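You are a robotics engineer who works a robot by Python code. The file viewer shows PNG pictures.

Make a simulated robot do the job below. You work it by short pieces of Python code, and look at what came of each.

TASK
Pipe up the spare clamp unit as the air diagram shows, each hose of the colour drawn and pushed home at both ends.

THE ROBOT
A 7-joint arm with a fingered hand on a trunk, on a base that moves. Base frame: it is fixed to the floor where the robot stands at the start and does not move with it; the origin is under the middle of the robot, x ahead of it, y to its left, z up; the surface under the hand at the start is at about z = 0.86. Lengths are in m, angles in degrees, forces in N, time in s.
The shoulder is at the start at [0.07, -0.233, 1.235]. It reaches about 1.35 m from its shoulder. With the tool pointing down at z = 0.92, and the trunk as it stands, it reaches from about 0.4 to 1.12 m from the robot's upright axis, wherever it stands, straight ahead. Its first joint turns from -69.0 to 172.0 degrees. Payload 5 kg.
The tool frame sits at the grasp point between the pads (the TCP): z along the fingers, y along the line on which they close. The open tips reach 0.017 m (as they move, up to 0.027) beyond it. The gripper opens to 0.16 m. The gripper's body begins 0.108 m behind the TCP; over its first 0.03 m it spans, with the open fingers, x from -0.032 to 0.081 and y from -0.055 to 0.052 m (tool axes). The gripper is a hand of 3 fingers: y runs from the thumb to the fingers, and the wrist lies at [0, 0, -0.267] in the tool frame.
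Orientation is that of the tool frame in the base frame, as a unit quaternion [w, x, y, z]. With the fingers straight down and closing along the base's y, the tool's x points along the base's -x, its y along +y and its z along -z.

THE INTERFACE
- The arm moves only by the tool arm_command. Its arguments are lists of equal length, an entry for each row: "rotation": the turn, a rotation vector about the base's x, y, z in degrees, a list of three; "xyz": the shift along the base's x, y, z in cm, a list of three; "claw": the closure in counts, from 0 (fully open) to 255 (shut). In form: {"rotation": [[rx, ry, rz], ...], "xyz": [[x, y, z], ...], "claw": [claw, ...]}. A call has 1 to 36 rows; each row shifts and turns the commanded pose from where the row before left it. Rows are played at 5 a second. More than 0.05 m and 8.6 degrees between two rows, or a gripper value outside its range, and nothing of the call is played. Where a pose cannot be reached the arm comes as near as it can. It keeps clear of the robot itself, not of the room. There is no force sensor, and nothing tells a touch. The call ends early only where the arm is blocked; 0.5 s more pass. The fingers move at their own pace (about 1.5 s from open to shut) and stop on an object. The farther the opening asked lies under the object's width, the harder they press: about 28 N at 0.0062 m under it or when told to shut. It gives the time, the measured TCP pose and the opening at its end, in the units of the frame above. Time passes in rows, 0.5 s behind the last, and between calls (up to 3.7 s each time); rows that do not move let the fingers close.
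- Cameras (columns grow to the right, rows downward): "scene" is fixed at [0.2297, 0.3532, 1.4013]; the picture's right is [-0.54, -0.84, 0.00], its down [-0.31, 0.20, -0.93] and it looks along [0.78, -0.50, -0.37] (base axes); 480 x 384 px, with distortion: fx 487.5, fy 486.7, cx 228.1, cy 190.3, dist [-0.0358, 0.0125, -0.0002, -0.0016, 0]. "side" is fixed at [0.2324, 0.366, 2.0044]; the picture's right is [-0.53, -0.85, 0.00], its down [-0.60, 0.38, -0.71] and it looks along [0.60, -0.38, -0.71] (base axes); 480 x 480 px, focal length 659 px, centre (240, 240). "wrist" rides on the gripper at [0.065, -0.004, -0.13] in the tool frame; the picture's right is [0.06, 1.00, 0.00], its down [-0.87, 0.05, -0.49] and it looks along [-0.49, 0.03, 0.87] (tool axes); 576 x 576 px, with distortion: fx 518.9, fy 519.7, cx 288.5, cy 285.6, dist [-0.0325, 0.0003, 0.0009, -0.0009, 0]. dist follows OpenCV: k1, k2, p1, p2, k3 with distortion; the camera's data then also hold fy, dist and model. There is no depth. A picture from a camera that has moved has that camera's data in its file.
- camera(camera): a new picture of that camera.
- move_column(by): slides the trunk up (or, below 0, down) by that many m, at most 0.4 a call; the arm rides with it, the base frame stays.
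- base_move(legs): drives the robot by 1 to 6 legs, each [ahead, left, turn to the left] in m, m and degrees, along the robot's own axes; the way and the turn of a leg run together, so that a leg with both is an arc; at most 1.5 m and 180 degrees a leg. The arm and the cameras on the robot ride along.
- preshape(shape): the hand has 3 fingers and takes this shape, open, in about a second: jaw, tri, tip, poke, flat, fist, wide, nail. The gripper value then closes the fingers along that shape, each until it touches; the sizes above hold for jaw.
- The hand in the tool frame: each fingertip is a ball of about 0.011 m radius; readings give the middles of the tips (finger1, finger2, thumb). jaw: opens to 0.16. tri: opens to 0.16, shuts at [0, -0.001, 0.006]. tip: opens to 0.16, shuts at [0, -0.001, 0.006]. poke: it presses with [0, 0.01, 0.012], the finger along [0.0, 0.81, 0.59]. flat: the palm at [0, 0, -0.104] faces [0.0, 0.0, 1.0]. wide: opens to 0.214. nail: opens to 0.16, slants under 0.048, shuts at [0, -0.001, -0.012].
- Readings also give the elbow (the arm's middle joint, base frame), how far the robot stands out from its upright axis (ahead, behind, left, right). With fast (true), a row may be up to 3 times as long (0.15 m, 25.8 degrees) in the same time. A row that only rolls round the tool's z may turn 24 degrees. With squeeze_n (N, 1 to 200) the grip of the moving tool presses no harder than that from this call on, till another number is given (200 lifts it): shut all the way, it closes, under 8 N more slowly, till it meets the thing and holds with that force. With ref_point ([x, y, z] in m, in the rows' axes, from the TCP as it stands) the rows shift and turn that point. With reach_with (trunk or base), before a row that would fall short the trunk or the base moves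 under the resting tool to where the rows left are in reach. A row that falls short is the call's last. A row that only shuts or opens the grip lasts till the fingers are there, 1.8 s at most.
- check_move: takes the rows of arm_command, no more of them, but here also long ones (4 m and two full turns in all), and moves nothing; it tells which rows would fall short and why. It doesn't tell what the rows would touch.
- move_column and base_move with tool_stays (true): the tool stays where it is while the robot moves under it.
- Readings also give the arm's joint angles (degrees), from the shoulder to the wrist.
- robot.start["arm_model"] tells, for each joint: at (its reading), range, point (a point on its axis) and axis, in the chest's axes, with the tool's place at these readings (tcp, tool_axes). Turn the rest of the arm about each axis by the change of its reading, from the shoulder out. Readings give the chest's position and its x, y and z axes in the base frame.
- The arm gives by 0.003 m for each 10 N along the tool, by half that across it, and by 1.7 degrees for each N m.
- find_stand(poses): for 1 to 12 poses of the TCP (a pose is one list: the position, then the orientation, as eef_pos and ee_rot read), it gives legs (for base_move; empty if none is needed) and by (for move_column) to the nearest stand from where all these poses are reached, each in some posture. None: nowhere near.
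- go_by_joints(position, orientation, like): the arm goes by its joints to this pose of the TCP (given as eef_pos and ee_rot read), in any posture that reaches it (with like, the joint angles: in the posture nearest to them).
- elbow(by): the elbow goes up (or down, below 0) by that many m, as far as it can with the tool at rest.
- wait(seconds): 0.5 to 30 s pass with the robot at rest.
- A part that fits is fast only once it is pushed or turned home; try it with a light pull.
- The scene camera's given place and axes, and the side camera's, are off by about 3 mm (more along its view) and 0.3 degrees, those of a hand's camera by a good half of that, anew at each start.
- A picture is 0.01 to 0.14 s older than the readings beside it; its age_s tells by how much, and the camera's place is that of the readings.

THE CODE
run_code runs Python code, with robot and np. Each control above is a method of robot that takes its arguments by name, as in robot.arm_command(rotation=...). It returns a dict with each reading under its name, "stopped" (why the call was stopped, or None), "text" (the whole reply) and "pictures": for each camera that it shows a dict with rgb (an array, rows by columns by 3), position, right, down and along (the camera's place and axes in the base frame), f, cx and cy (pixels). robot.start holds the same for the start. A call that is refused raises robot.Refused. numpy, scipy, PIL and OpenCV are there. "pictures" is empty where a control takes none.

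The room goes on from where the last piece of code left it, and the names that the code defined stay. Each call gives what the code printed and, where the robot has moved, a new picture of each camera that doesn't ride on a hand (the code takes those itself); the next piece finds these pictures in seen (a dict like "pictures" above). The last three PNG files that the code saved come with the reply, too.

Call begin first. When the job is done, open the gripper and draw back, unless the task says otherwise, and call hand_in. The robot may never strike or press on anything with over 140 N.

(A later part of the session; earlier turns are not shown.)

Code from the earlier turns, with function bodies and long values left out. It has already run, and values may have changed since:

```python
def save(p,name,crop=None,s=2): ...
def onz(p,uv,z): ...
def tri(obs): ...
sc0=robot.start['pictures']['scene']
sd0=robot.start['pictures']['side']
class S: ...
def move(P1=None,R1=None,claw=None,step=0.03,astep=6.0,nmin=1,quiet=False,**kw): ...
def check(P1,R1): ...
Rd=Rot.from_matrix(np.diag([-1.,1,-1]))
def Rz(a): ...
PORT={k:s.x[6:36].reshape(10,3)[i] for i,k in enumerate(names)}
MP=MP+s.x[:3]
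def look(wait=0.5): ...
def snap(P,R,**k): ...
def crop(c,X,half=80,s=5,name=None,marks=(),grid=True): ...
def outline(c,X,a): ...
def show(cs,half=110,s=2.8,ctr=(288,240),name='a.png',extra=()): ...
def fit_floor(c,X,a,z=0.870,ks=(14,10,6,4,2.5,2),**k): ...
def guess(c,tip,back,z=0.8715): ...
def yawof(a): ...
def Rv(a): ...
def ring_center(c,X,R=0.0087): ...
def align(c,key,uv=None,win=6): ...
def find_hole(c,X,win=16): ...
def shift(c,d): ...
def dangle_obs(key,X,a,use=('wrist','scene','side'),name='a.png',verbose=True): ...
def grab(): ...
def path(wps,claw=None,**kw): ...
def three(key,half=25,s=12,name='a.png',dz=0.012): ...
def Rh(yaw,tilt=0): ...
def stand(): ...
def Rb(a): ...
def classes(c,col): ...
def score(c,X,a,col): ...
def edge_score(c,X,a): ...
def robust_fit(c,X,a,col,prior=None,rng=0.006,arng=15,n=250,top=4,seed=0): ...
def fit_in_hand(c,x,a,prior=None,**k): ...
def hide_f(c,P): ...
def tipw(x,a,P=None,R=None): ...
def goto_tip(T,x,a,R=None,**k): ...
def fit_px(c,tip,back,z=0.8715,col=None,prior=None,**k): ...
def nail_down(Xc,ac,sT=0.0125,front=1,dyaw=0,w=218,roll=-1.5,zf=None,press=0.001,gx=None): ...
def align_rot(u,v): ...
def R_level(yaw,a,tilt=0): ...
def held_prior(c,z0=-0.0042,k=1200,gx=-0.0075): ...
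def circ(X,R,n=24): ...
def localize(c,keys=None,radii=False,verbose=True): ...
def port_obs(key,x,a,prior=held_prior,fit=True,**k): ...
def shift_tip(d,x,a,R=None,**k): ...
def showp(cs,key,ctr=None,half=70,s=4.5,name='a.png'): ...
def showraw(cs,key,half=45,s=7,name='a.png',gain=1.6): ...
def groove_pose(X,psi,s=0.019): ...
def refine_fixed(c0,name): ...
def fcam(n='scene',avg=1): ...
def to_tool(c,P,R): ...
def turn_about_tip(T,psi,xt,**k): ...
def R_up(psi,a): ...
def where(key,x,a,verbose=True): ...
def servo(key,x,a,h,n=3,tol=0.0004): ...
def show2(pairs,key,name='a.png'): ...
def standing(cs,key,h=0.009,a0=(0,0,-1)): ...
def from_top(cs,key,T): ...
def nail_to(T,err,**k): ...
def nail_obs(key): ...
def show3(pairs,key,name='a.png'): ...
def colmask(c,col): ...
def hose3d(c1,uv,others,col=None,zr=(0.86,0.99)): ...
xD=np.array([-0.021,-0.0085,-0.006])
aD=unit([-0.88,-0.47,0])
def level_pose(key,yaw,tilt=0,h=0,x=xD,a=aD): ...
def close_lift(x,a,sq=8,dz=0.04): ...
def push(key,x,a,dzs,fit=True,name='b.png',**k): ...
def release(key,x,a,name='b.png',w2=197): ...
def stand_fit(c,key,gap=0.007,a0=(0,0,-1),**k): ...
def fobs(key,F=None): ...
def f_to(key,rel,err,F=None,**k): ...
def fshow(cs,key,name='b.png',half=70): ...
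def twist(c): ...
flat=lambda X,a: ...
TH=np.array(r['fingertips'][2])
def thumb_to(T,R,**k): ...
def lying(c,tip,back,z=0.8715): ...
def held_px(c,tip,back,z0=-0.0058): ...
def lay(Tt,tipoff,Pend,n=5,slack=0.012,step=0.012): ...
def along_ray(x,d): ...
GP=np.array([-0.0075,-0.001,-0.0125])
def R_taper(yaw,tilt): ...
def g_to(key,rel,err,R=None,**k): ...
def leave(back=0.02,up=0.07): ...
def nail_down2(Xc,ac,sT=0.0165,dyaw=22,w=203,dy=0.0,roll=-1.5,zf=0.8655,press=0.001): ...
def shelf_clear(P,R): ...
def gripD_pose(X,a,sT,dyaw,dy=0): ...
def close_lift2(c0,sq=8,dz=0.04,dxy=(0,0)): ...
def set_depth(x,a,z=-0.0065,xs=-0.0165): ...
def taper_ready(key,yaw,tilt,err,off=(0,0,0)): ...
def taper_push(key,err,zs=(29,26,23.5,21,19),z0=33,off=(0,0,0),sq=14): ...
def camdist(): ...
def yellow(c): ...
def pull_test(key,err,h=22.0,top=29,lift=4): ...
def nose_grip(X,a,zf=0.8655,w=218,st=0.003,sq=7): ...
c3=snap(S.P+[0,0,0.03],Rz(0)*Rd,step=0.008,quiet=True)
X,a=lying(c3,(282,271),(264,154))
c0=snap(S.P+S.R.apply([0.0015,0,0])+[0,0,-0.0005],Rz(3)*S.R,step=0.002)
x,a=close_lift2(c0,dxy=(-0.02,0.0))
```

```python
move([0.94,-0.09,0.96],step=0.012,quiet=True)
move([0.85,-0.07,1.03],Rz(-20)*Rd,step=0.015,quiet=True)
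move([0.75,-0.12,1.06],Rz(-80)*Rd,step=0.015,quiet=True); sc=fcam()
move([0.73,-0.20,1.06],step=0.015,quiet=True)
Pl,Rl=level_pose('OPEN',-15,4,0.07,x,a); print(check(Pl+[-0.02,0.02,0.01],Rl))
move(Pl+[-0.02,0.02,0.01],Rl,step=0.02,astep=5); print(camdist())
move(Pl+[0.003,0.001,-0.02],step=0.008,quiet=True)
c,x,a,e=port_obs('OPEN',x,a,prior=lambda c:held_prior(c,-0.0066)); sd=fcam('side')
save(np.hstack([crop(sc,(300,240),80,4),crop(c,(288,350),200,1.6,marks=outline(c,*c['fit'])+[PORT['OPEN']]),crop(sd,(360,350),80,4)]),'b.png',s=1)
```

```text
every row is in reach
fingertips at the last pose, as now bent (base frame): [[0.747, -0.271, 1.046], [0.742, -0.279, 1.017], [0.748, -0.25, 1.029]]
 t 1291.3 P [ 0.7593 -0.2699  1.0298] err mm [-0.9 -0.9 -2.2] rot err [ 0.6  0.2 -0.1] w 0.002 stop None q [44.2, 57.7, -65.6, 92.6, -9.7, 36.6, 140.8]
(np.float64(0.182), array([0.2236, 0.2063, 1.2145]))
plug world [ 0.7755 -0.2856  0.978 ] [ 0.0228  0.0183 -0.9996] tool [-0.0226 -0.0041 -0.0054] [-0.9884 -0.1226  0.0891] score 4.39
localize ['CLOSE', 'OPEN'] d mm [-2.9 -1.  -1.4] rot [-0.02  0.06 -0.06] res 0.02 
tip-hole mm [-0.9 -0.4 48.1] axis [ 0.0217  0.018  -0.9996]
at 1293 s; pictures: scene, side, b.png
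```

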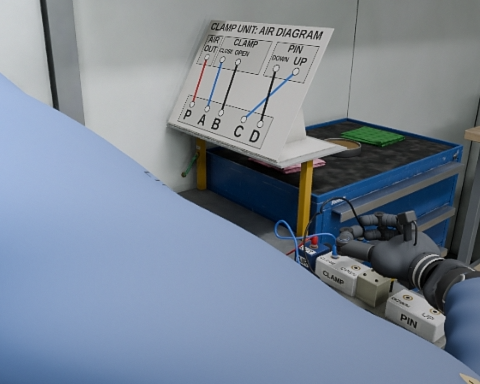

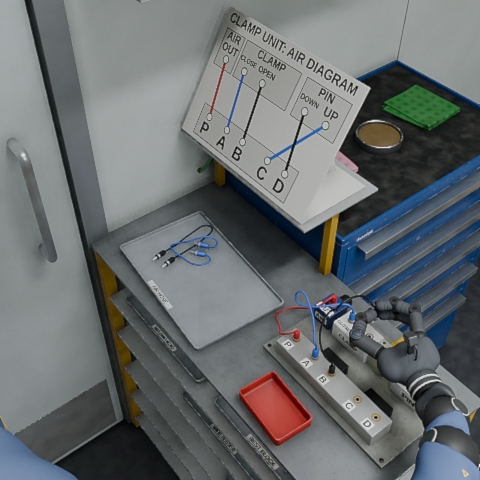

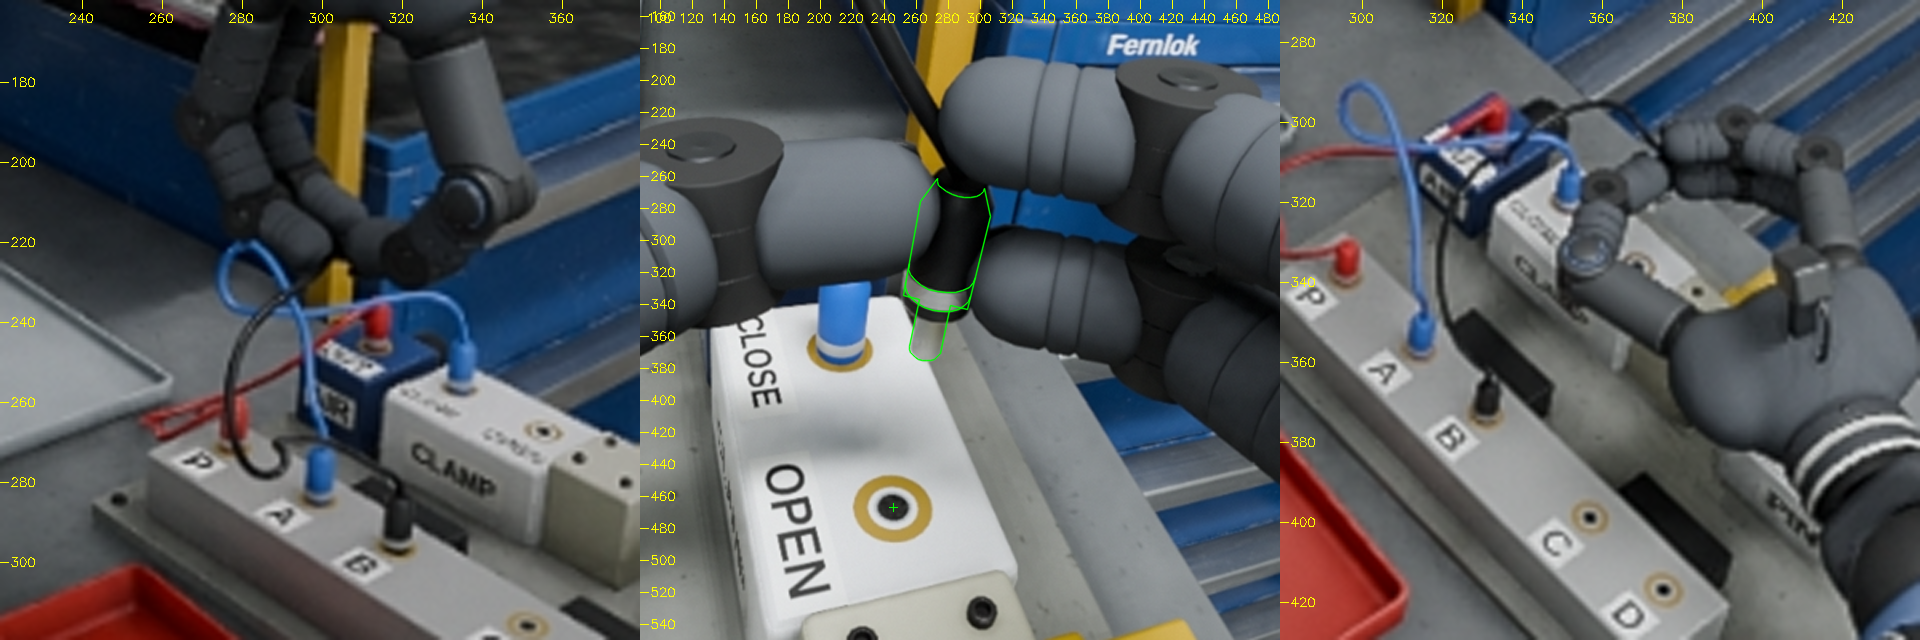

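```python
print('screw',tri([(c,(301,531)),(sd,(383.5,342.5))]))
print('gold',tri([(sc0,(391,270.5)),(sd0,(403,339))]))
move(S.P+np.array([0,0,0.015])-e,step=0.008,quiet=True)
c,x,a,e=port_obs('OPEN',x,a,prior=lambda c:held_prior(c,-0.0066)); x=set_depth(x,a)
c2,e=servo('OPEN',x,a,0.002,n=2)
cs=push('OPEN',x,a,[0.0,0.002,0.002,0.002])
```

```text
screw (array([ 0.7442, -0.298 ,  0.9199]), [[-0.0, 0.5], [-0.0, -0.1]])
gold (array([ 0.7351, -0.3418,  0.9128]), [[0.1, 0.0], [-0.1, -0.0]])
plug world [ 0.7765 -0.2856  0.9448] [ 0.0295  0.0209 -0.9993] tool [-0.0227 -0.004  -0.0053] [-0.9875 -0.1257  0.0947] score 4.41
localize ['OPEN'] d mm [-2.2 -1.3 -1.6] rot [-0.01  0.06 -0.03] res 0.12 
tip-hole mm [ 0.9 -0.6 14.6] axis [ 0.0285  0.0207 -0.9994]
depth shift mm -0.9
localize ['OPEN'] d mm [-2.2 -1.3 -1.7] rot [-0.01  0.06 -0.03] res 0.02 
  tip-hole mm [ 0.3 -0.4 15.2] axis [ 0.0285  0.0206 -0.9994] tips [ 0.0147  0.0054 -0.0112 -0.0152  0.0113 -0.012   0.0007 -0.0148 -0.014 ]
localize ['OPEN', 'OUT'] d mm [-3.1 -0.5 -1.1] rot [ 0.  -0.  -0.1] res 0.05 
  tip-hole mm [-1.2  0.4  2.9] axis [ 0.029   0.0207 -0.9994] tips [ 0.0147  0.0054 -0.0112 -0.0152  0.0113 -0.012   0.0007 -0.0148 -0.014 ]
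localize ['OPEN', 'OUT'] d mm [-2.8 -1.3 -1.4] rot [-0.01  0.02 -0.09] res 0.03 
  tip-hole mm [0.1 0.4 2. ] axis [ 0.0286  0.0206 -0.9994] tips [ 0.0147  0.0054 -0.0112 -0.0152  0.0113 -0.012   0.0007 -0.0148 -0.014 ]
rigid tip-hole [0.1 0.3 2. ] lag [-4.6 -2.2 -2.4] rot [ 0.3  0.1 -0.2] tips [ 14.7   5.4 -11.2 -15.2  11.3 -12.    0.7 -14.8 -14. ] ['OPEN', 'OUT']
rigid tip-hole [-0.1  0.6 -0.3] lag [-4.8 -1.9 -2.8] rot [ 0.3  0.1 -0.1] tips [ 14.7   5.4 -11.2 -15.2  11.3 -12.    0.7 -14.8 -14. ] ['OPEN', 'OUT']
rigid tip-hole [ 0.3  0.5 -1.9] lag [-4.4 -2.1 -2.4] rot [ 0.4  0.1 -0.2] tips [ 14.7   5.4 -11.2 -15.2  11.3 -12.    0.7 -14.8 -14. ] ['OPEN', 'OUT']
rigid tip-hole [ 0.5  0.9 -3.7] lag [-4.1 -1.6 -2.1] rot [ 0.3  0.1 -0.1] tips [ 14.7   5.4 -11.2 -15.2  11.3 -12.    0.7 -14.8 -14. ] ['OPEN', 'OUT']
at 1302 s; pictures: scene, side, b.png
```

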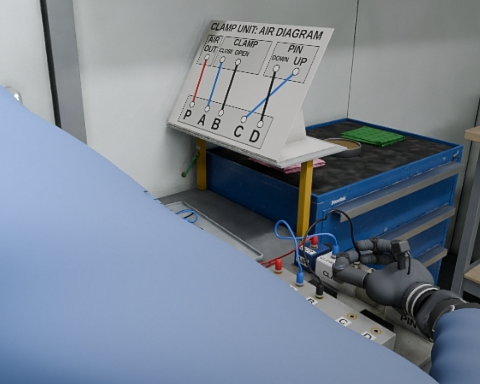

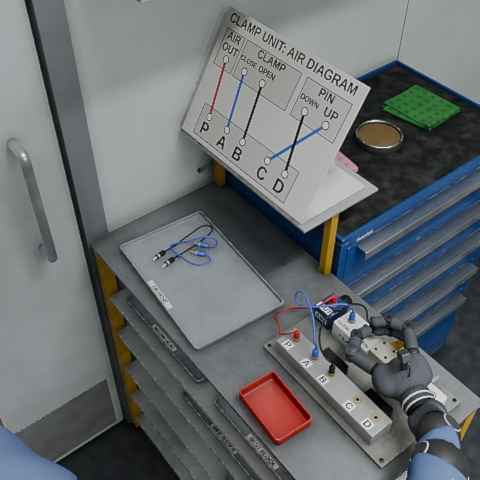

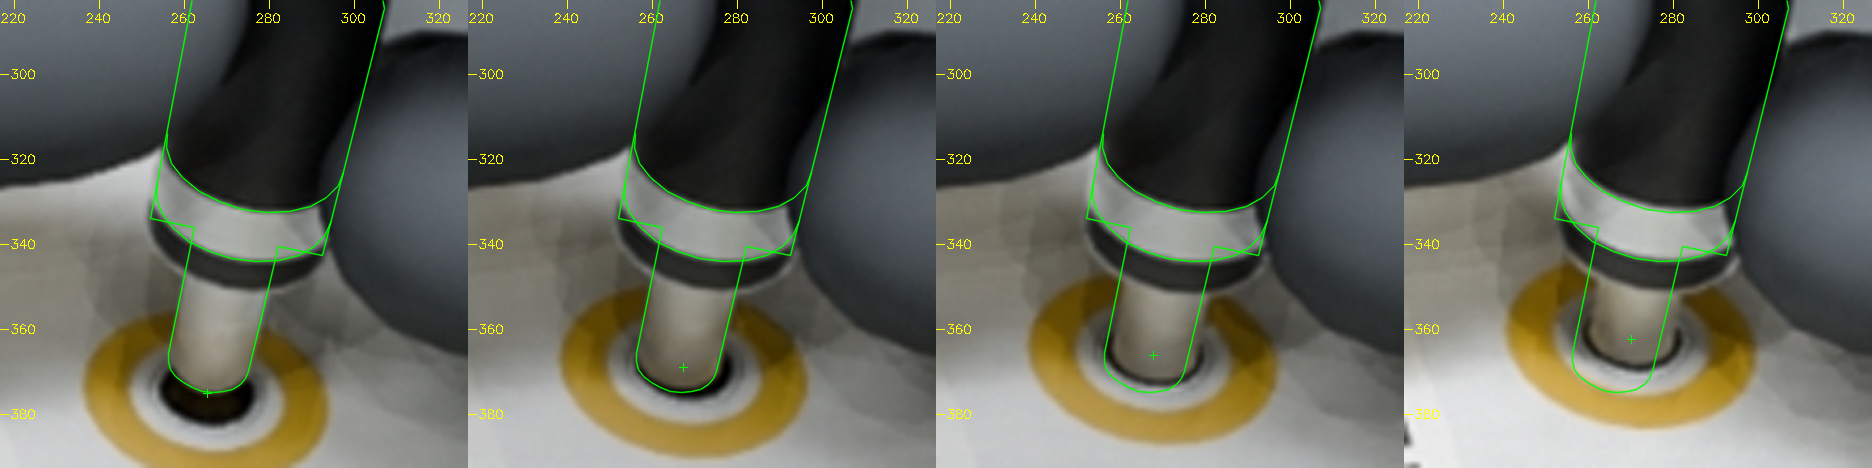

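```python
cs=push('OPEN',x,a,[[-0.0002,-0.0005,-0.002],0.002],name='c.png')
cs=release('OPEN',x,a,name='a.png')
err=taper_ready('OPEN',-15,4,cs[1]['P']-S.P)
```

```text
rigid tip-hole [-0.8  0.4 -5.7] lag [-5.2 -1.6 -2.2] rot [ 0.3  0.1 -0.1] tips [ 14.7   5.4 -11.2 -15.2  11.3 -12.    0.7 -14.8 -14. ] ['OPEN', 'OUT']
rigid tip-hole [-0.2  0.1 -6.9] lag [-4.7 -1.9 -1.3] rot [ 0.3  0.1 -0.2] tips [ 14.7   5.4 -11.2 -15.2  11.3 -12.    0.7 -14.8 -14. ] ['OPEN', 'OUT']
[ 15.1  18.4 -12.1 -14.8  18.6 -12.   -0.1 -18.8 -13.4]
[ 14.7  28.8 -11.8 -14.8  29.3 -12.3   0.2 -31.4 -13.6]
pad rel port [-0.  -0.6 38.7] lag [-4.5 -2.8 -2.7] f2 [-14.8  29.3 -12.3] ['OPEN', 'OUT']
pad rel port [-0.   0.1 33.5] lag [-4.6 -2.7 -2.7] f2 [-14.9  21.  -10.9] ['OPEN', 'OUT']
at 1314 s; pictures: scene, side, c.png, a.png, b.png
```

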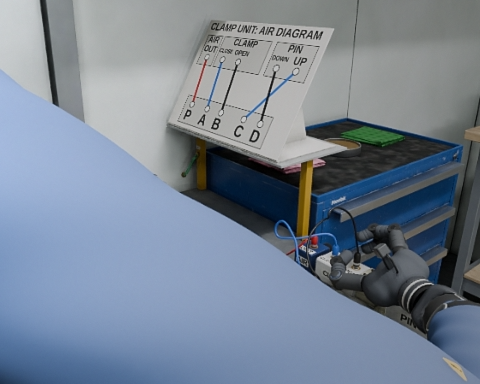

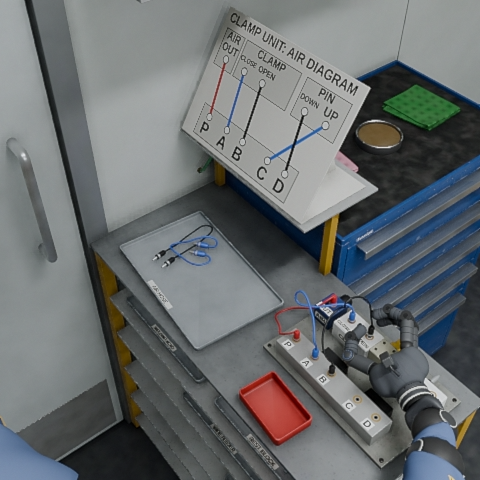

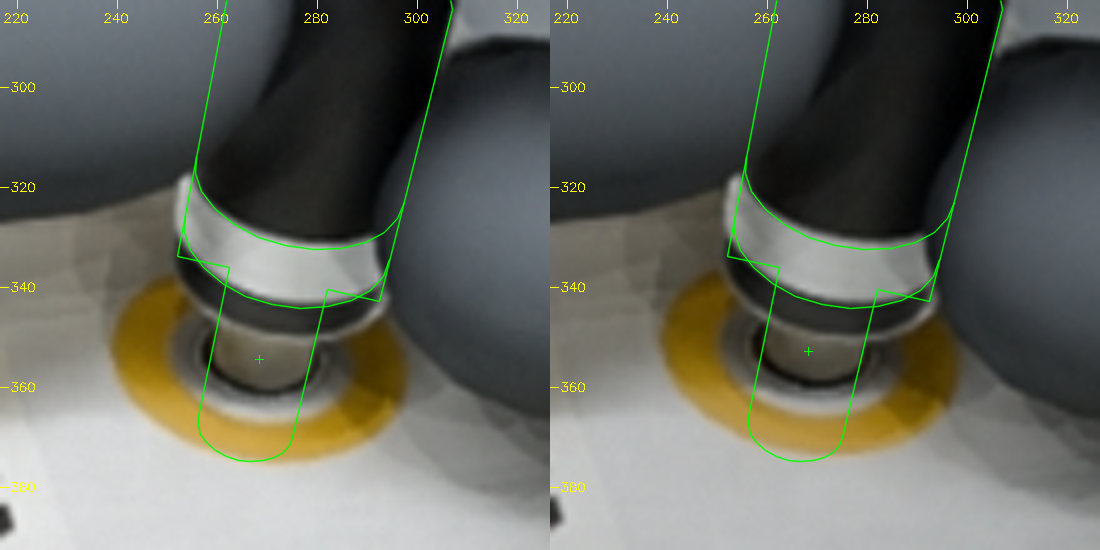

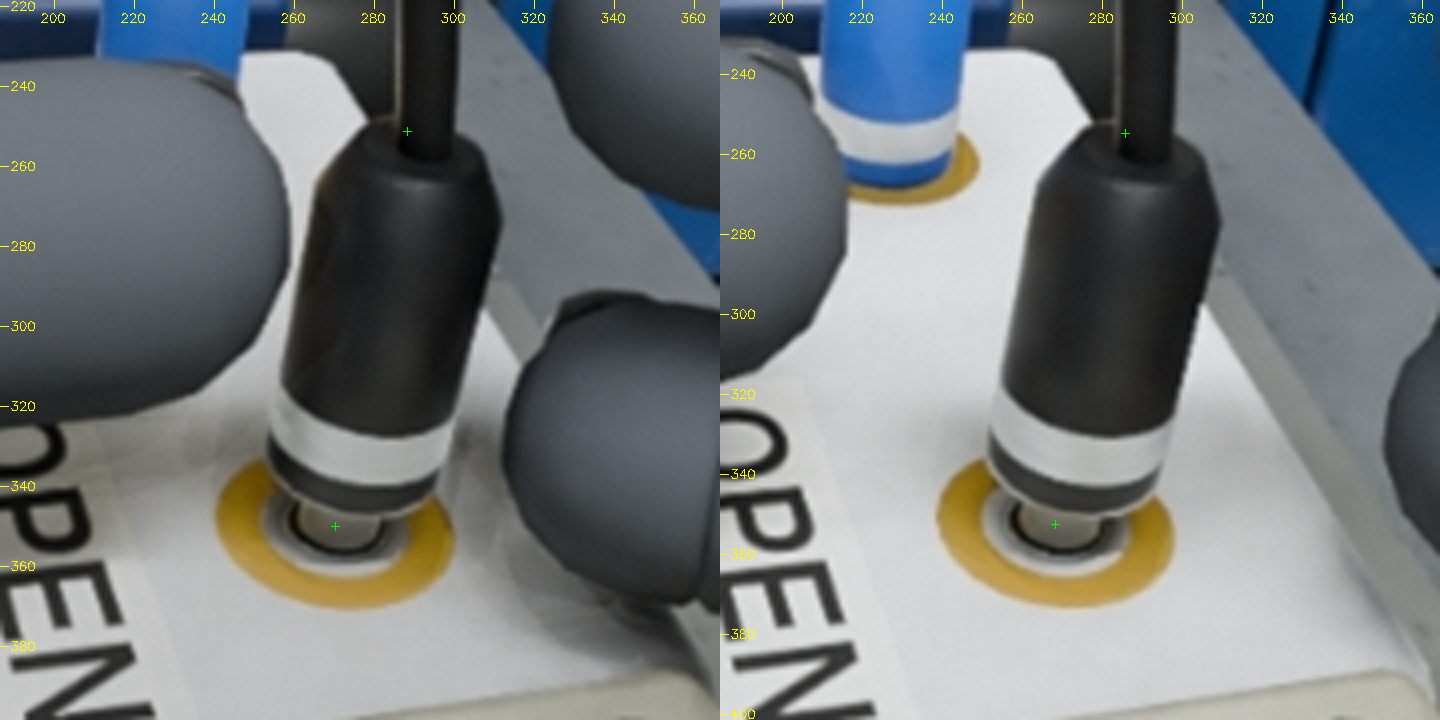

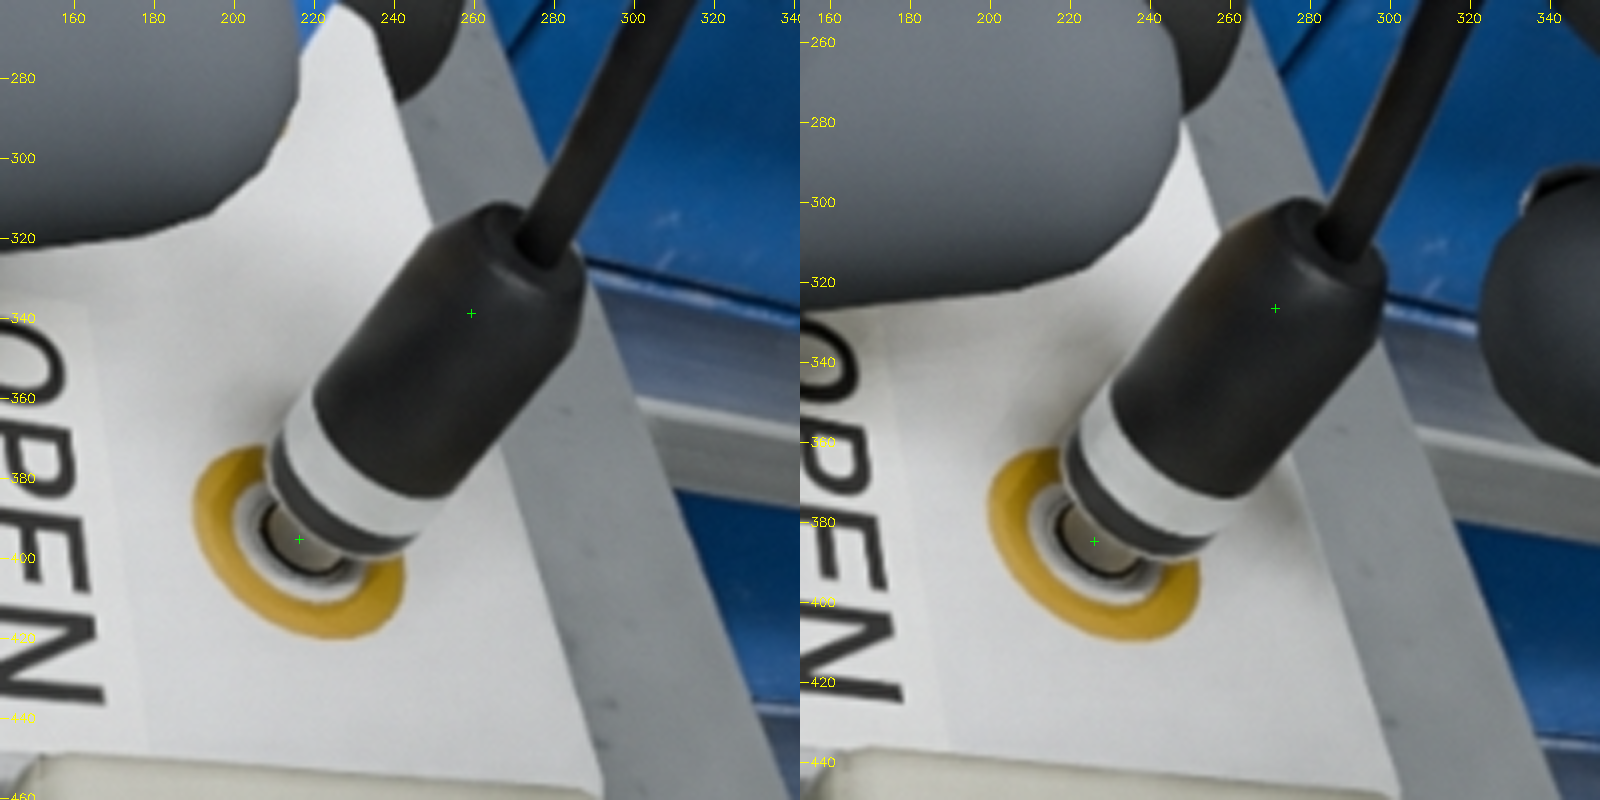

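```python
import inspect
g_to('OPEN',[0,0,36],err,step=0.003)
move(claw=255,squeeze_n=20,quiet=True); robot.wait(seconds=1.2)
cs=[fobs('OPEN',GP)]
for z in [32,29.5,27.5,25]:
    g_to('OPEN',[0,0,z],err,step=0.002); cs.append(fobs('OPEN',GP))
fshow(cs,'OPEN')
```

```text
pad rel port [-0.7 -0.1 36.3] lag [-5.3 -3.  -2.4] f2 [-15.2   8.7 -10.8] ['OPEN', 'OUT']
pad rel port [-0.1 -0.9 34.6] lag [-4.7 -3.8 -0.1] f2 [-15.2   8.7 -10.8] ['OPEN', 'OUT']
pad rel port [ 0.1 -1.3 33.5] lag [-4.5 -4.1  1.3] f2 [-15.2   8.7 -10.8] ['OPEN', 'OUT']
pad rel port [-0.1 -1.3 32.3] lag [-4.7 -4.2  2.1] f2 [-15.2   8.7 -10.8] ['OPEN', 'OUT']
pad rel port [-0.8 -0.9 29. ] lag [-5.4 -3.8  1.3] f2 [-15.2   8.7 -10.8] ['OPEN', 'OUT']
at 1326 s; pictures: scene, side, b.png
```

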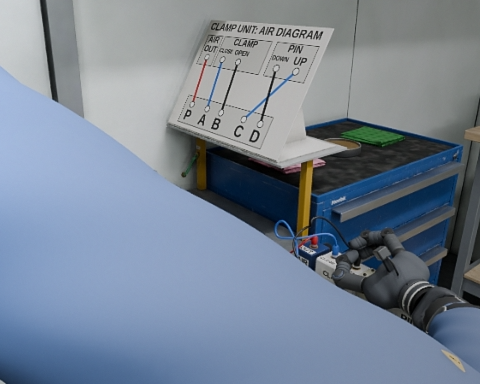

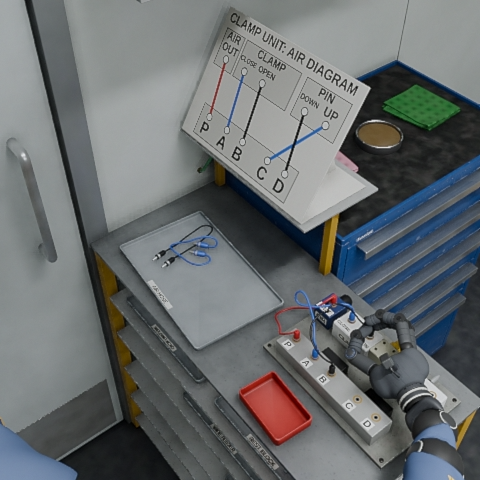

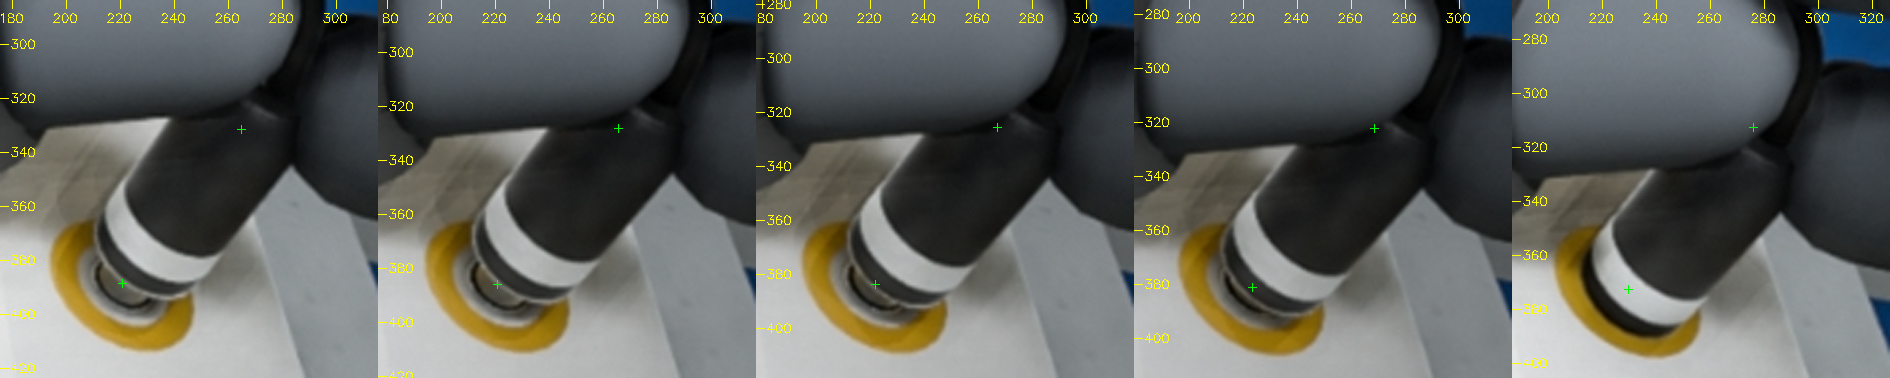

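```python
g_to('OPEN',[0,0,23],err,step=0.002); fobs('OPEN',GP)
pull_test('OPEN',err)
```

```text
pad rel port [ 0.  -0.9 28.4] lag [-4.6 -3.8  2.7] f2 [-14.7  10.6 -11. ] ['OPEN', 'OUT']
pad rel port [-0.7  0.7 22.6] lag [-5.3 -2.2 -2.1] f2 [-14.3  12.9 -11.4] ['OPEN', 'OUT']
pad rel port [-0.   0.5 26.8] lag [-4.6 -2.4 -1.9] f2 [-14.3  12.9 -11.4] ['OPEN', 'OUT']
pad rel port [-0.9  0.1 32.3] lag [-5.5 -2.7 -2.4] f2 [-15.2  28.6 -12.1] ['OPEN', 'OUT']
OPEN gap mm 2.2 top rel [-4.6  2.8 28. ] lean 6.7 score 4.02
at 1341 s; pictures: scene, side, b.png
```

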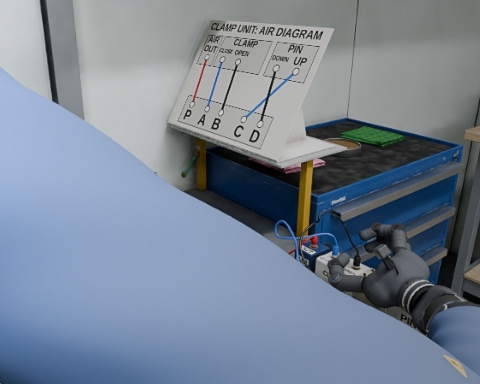

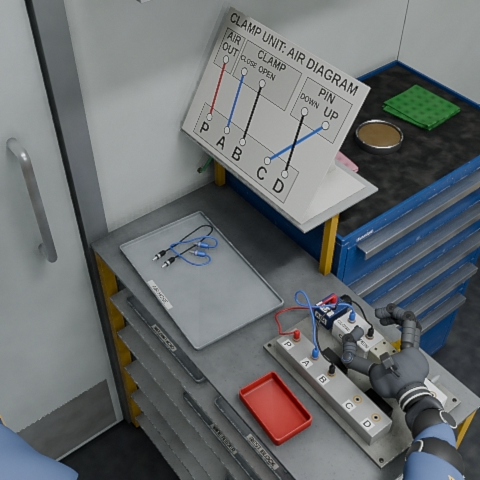

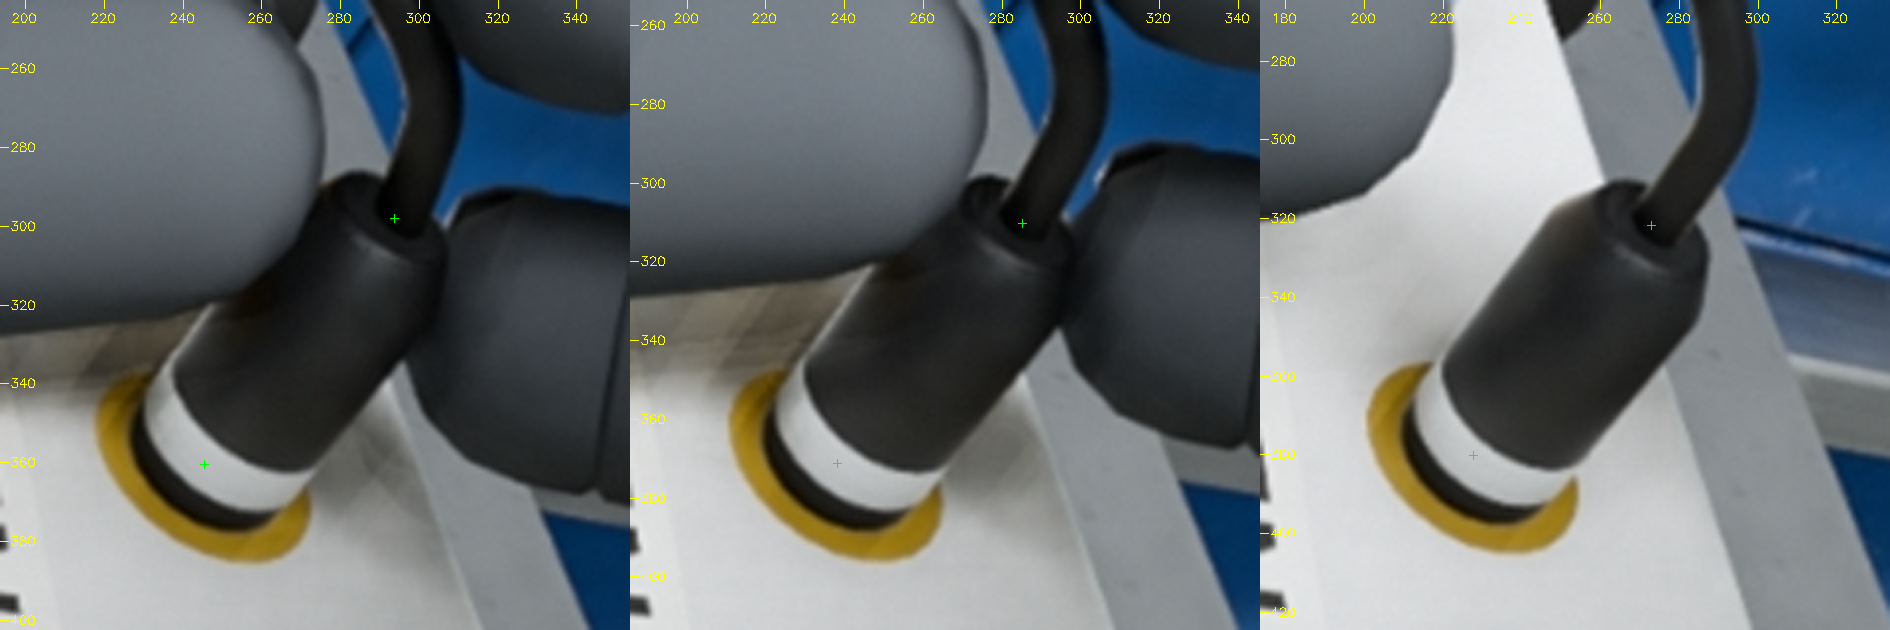

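```python
leave(back=0.035,up=0.12)
move([0.85,-0.05,1.09],Rz(-80)*Rd,step=0.03,astep=6)
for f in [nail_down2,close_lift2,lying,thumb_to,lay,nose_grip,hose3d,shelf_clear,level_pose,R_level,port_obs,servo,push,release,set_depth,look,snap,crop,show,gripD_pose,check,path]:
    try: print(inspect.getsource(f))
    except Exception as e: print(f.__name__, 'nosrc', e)
```

```text
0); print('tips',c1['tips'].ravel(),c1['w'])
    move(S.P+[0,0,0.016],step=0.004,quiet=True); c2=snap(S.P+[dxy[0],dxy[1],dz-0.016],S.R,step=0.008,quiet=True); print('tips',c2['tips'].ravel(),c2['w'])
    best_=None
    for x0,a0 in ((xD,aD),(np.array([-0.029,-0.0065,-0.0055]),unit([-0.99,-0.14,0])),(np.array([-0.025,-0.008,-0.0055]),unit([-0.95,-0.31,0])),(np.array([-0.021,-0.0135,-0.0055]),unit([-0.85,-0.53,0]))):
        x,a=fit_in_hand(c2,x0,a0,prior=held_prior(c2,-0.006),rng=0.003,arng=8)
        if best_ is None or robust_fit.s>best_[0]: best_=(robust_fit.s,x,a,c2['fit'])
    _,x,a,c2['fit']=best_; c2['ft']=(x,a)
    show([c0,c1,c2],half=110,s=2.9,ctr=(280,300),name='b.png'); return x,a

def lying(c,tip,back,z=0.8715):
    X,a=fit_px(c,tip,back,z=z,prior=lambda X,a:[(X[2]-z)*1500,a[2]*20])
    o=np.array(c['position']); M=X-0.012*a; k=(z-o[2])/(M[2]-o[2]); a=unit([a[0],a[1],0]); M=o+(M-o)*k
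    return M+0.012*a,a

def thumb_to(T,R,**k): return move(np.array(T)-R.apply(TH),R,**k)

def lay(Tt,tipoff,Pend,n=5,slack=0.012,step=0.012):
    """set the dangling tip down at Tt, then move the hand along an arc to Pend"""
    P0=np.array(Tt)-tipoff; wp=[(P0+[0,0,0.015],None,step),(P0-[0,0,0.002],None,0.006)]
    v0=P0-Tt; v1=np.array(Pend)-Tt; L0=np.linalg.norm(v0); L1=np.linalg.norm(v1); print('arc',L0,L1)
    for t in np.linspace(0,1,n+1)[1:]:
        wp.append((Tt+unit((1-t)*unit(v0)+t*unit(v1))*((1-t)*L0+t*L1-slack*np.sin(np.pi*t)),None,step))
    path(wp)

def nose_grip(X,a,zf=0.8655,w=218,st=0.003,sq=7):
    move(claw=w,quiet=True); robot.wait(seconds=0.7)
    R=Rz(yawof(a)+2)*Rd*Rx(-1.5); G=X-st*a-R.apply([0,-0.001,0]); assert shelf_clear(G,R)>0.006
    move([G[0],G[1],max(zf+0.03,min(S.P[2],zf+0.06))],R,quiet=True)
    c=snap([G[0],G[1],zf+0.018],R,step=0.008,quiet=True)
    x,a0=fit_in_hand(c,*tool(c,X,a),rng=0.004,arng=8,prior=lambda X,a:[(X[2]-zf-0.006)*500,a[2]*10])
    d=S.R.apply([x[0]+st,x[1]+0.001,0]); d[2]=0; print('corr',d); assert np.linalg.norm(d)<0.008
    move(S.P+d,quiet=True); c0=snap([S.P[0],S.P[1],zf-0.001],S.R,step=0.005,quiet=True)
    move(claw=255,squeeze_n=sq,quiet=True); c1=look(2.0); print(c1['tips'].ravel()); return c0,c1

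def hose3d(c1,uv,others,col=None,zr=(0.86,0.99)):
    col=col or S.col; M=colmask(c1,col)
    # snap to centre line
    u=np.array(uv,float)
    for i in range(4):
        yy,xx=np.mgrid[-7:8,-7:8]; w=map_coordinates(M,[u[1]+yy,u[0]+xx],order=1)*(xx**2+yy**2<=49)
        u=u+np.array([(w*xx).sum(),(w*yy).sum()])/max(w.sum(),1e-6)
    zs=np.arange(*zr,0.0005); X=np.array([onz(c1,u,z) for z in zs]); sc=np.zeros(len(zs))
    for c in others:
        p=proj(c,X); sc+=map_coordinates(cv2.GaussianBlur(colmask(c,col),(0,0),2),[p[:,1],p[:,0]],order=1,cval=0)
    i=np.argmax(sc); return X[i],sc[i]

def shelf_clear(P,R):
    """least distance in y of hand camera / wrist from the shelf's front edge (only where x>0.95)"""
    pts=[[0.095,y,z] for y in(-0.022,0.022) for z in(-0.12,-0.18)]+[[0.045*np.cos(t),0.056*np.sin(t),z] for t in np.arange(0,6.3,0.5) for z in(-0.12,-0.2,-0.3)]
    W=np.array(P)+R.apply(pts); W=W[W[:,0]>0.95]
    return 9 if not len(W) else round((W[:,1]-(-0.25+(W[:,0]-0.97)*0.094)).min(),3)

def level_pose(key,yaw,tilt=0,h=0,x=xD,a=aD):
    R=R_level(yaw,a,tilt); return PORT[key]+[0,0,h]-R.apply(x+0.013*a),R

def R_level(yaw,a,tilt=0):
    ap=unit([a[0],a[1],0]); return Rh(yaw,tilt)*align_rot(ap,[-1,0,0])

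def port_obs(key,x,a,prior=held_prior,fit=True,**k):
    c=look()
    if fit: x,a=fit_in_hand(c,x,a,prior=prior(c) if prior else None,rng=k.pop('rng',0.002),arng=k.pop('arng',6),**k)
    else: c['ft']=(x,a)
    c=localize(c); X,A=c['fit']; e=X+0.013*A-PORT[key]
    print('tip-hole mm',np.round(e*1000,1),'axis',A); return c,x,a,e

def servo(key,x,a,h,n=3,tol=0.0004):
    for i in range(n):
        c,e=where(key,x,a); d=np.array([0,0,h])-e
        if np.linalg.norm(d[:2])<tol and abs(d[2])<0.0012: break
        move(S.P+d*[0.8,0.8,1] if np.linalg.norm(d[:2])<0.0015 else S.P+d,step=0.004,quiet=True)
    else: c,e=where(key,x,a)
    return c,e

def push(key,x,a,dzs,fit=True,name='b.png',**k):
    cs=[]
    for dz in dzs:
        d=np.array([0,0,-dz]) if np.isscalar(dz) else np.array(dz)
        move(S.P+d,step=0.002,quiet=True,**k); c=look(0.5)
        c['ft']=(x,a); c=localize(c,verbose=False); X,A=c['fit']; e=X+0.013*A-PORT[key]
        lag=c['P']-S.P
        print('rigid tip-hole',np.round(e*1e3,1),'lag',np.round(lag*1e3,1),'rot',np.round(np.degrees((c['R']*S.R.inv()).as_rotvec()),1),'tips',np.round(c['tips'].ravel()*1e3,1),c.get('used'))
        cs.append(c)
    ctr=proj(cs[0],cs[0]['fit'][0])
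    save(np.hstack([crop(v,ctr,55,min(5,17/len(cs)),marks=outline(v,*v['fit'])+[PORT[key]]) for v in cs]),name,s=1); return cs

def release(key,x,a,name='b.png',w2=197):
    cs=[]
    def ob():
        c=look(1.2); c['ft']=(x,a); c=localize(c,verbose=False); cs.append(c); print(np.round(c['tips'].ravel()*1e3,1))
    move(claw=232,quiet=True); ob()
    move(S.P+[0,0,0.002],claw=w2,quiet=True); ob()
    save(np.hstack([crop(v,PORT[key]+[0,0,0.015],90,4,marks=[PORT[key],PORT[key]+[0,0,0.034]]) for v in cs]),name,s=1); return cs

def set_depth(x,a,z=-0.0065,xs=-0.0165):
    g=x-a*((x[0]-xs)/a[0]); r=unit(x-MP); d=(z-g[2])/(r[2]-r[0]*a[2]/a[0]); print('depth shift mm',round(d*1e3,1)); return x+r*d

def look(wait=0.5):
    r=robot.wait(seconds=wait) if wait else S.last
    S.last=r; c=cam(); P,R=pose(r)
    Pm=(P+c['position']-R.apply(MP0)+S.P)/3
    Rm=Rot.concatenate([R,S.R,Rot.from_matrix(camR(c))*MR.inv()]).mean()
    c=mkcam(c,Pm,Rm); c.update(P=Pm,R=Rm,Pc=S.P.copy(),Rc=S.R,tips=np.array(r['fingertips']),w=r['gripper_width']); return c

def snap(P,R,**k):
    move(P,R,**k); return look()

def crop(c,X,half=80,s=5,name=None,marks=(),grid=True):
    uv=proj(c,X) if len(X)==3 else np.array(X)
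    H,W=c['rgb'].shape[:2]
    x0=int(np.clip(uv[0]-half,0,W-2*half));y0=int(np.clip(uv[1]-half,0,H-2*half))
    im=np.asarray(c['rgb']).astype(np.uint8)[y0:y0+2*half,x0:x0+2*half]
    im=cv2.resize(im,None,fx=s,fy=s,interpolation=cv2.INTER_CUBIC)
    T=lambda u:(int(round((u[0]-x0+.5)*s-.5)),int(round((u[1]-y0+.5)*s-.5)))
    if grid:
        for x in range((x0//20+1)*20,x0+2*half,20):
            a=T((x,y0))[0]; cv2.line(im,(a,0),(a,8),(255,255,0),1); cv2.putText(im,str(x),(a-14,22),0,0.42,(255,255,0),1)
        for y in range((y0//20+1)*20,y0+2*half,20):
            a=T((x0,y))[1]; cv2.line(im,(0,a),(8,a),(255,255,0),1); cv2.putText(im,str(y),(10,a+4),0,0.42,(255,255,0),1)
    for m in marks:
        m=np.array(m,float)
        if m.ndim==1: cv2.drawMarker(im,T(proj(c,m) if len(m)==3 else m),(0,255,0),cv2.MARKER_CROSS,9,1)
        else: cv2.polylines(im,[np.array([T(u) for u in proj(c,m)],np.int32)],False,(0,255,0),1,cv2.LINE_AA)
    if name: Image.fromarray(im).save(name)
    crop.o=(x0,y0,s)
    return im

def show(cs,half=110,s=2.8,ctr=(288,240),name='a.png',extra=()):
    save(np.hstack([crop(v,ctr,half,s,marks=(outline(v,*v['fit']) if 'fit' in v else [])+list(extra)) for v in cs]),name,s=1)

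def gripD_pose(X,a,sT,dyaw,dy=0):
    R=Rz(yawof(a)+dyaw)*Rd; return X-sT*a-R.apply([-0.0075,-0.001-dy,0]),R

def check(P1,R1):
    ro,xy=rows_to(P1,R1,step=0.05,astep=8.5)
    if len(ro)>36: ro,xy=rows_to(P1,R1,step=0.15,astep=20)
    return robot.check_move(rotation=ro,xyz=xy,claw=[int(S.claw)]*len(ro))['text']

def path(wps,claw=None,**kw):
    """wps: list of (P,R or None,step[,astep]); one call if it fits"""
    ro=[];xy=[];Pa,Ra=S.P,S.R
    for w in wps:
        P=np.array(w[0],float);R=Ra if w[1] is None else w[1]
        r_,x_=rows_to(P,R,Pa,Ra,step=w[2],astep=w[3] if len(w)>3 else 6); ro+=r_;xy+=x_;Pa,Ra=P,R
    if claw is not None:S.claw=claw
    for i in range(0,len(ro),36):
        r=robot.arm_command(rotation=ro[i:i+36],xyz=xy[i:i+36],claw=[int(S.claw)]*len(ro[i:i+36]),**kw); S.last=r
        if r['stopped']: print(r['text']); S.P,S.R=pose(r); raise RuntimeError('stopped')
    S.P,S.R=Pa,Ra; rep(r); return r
at 1349 s; pictures: scene, side
```

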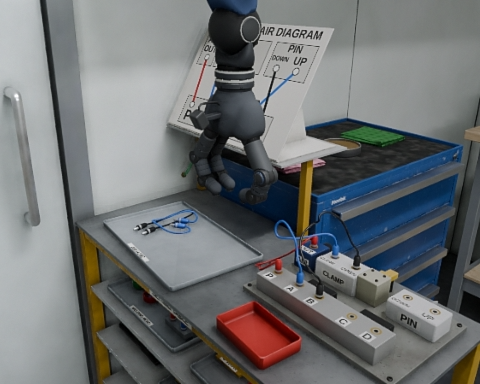

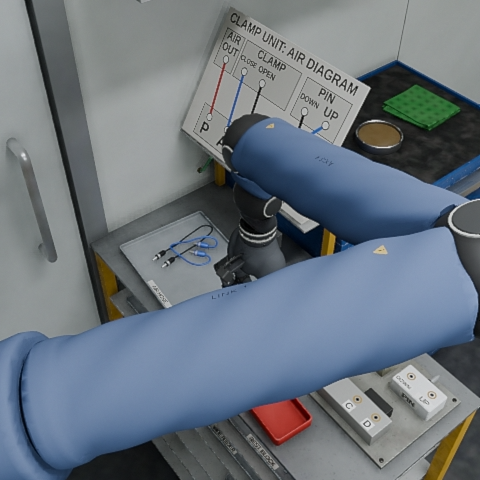

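```python
print(TH,GP,xD,aD,MP)
R=Rz(-80)*Rd
P=np.array([1.15,-0.03,1.02])
print(shelf_clear(P,R)); print(check(P,R))
```

```text
[-0.0003 -0.093   0.0046] [-0.0075 -0.001  -0.0125] [-0.021  -0.0085 -0.006 ] [-0.8821 -0.4711  0.    ] [ 0.0655 -0.0044 -0.1297]
0.159
every row is in reach
fingertips at the last pose, as now bent (base frame): [[1.173, -0.013, 1.03], [1.178, -0.043, 1.03], [1.119, -0.037, 1.031]]
at 1349 s; pictures: scene, side
```

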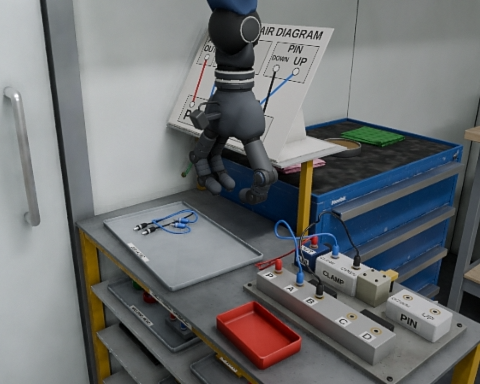

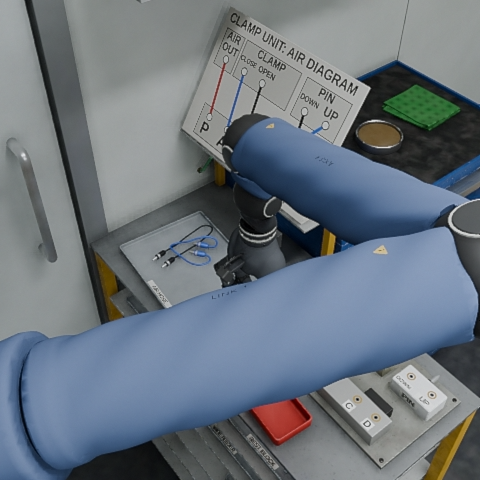

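```python
move(claw=0,quiet=True)
move([1.0,-0.03,1.08],R,quiet=True)
c1=snap([1.20,-0.06,0.99],R)
c2=snap([1.22,-0.09,0.95],R)
save(np.hstack([crop(c1,(288,288),288,1.7),crop(c2,(288,288),288,1.7)]),'a.png',s=1)
```

```text
t 1354.8 P [ 1.1985 -0.0638  0.9892] err mm [-1.5 -3.8 -0.8] rot err [ 0.  -0.2 -0.5] w 0.1594 stop None q [98.5, -5.8, -111.3, 89.0, -67.9, 8.4, 90.6]
 t 1356.3 P [ 1.2182 -0.0951  0.9474] err mm [-1.8 -5.1 -2.6] rot err [-0.1 -0.3 -0.5] w 0.1594 stop None q [95.7, -8.6, -114.3, 81.1, -65.8, 8.9, 86.3]
at 1357 s; pictures: scene, side, a.png
```

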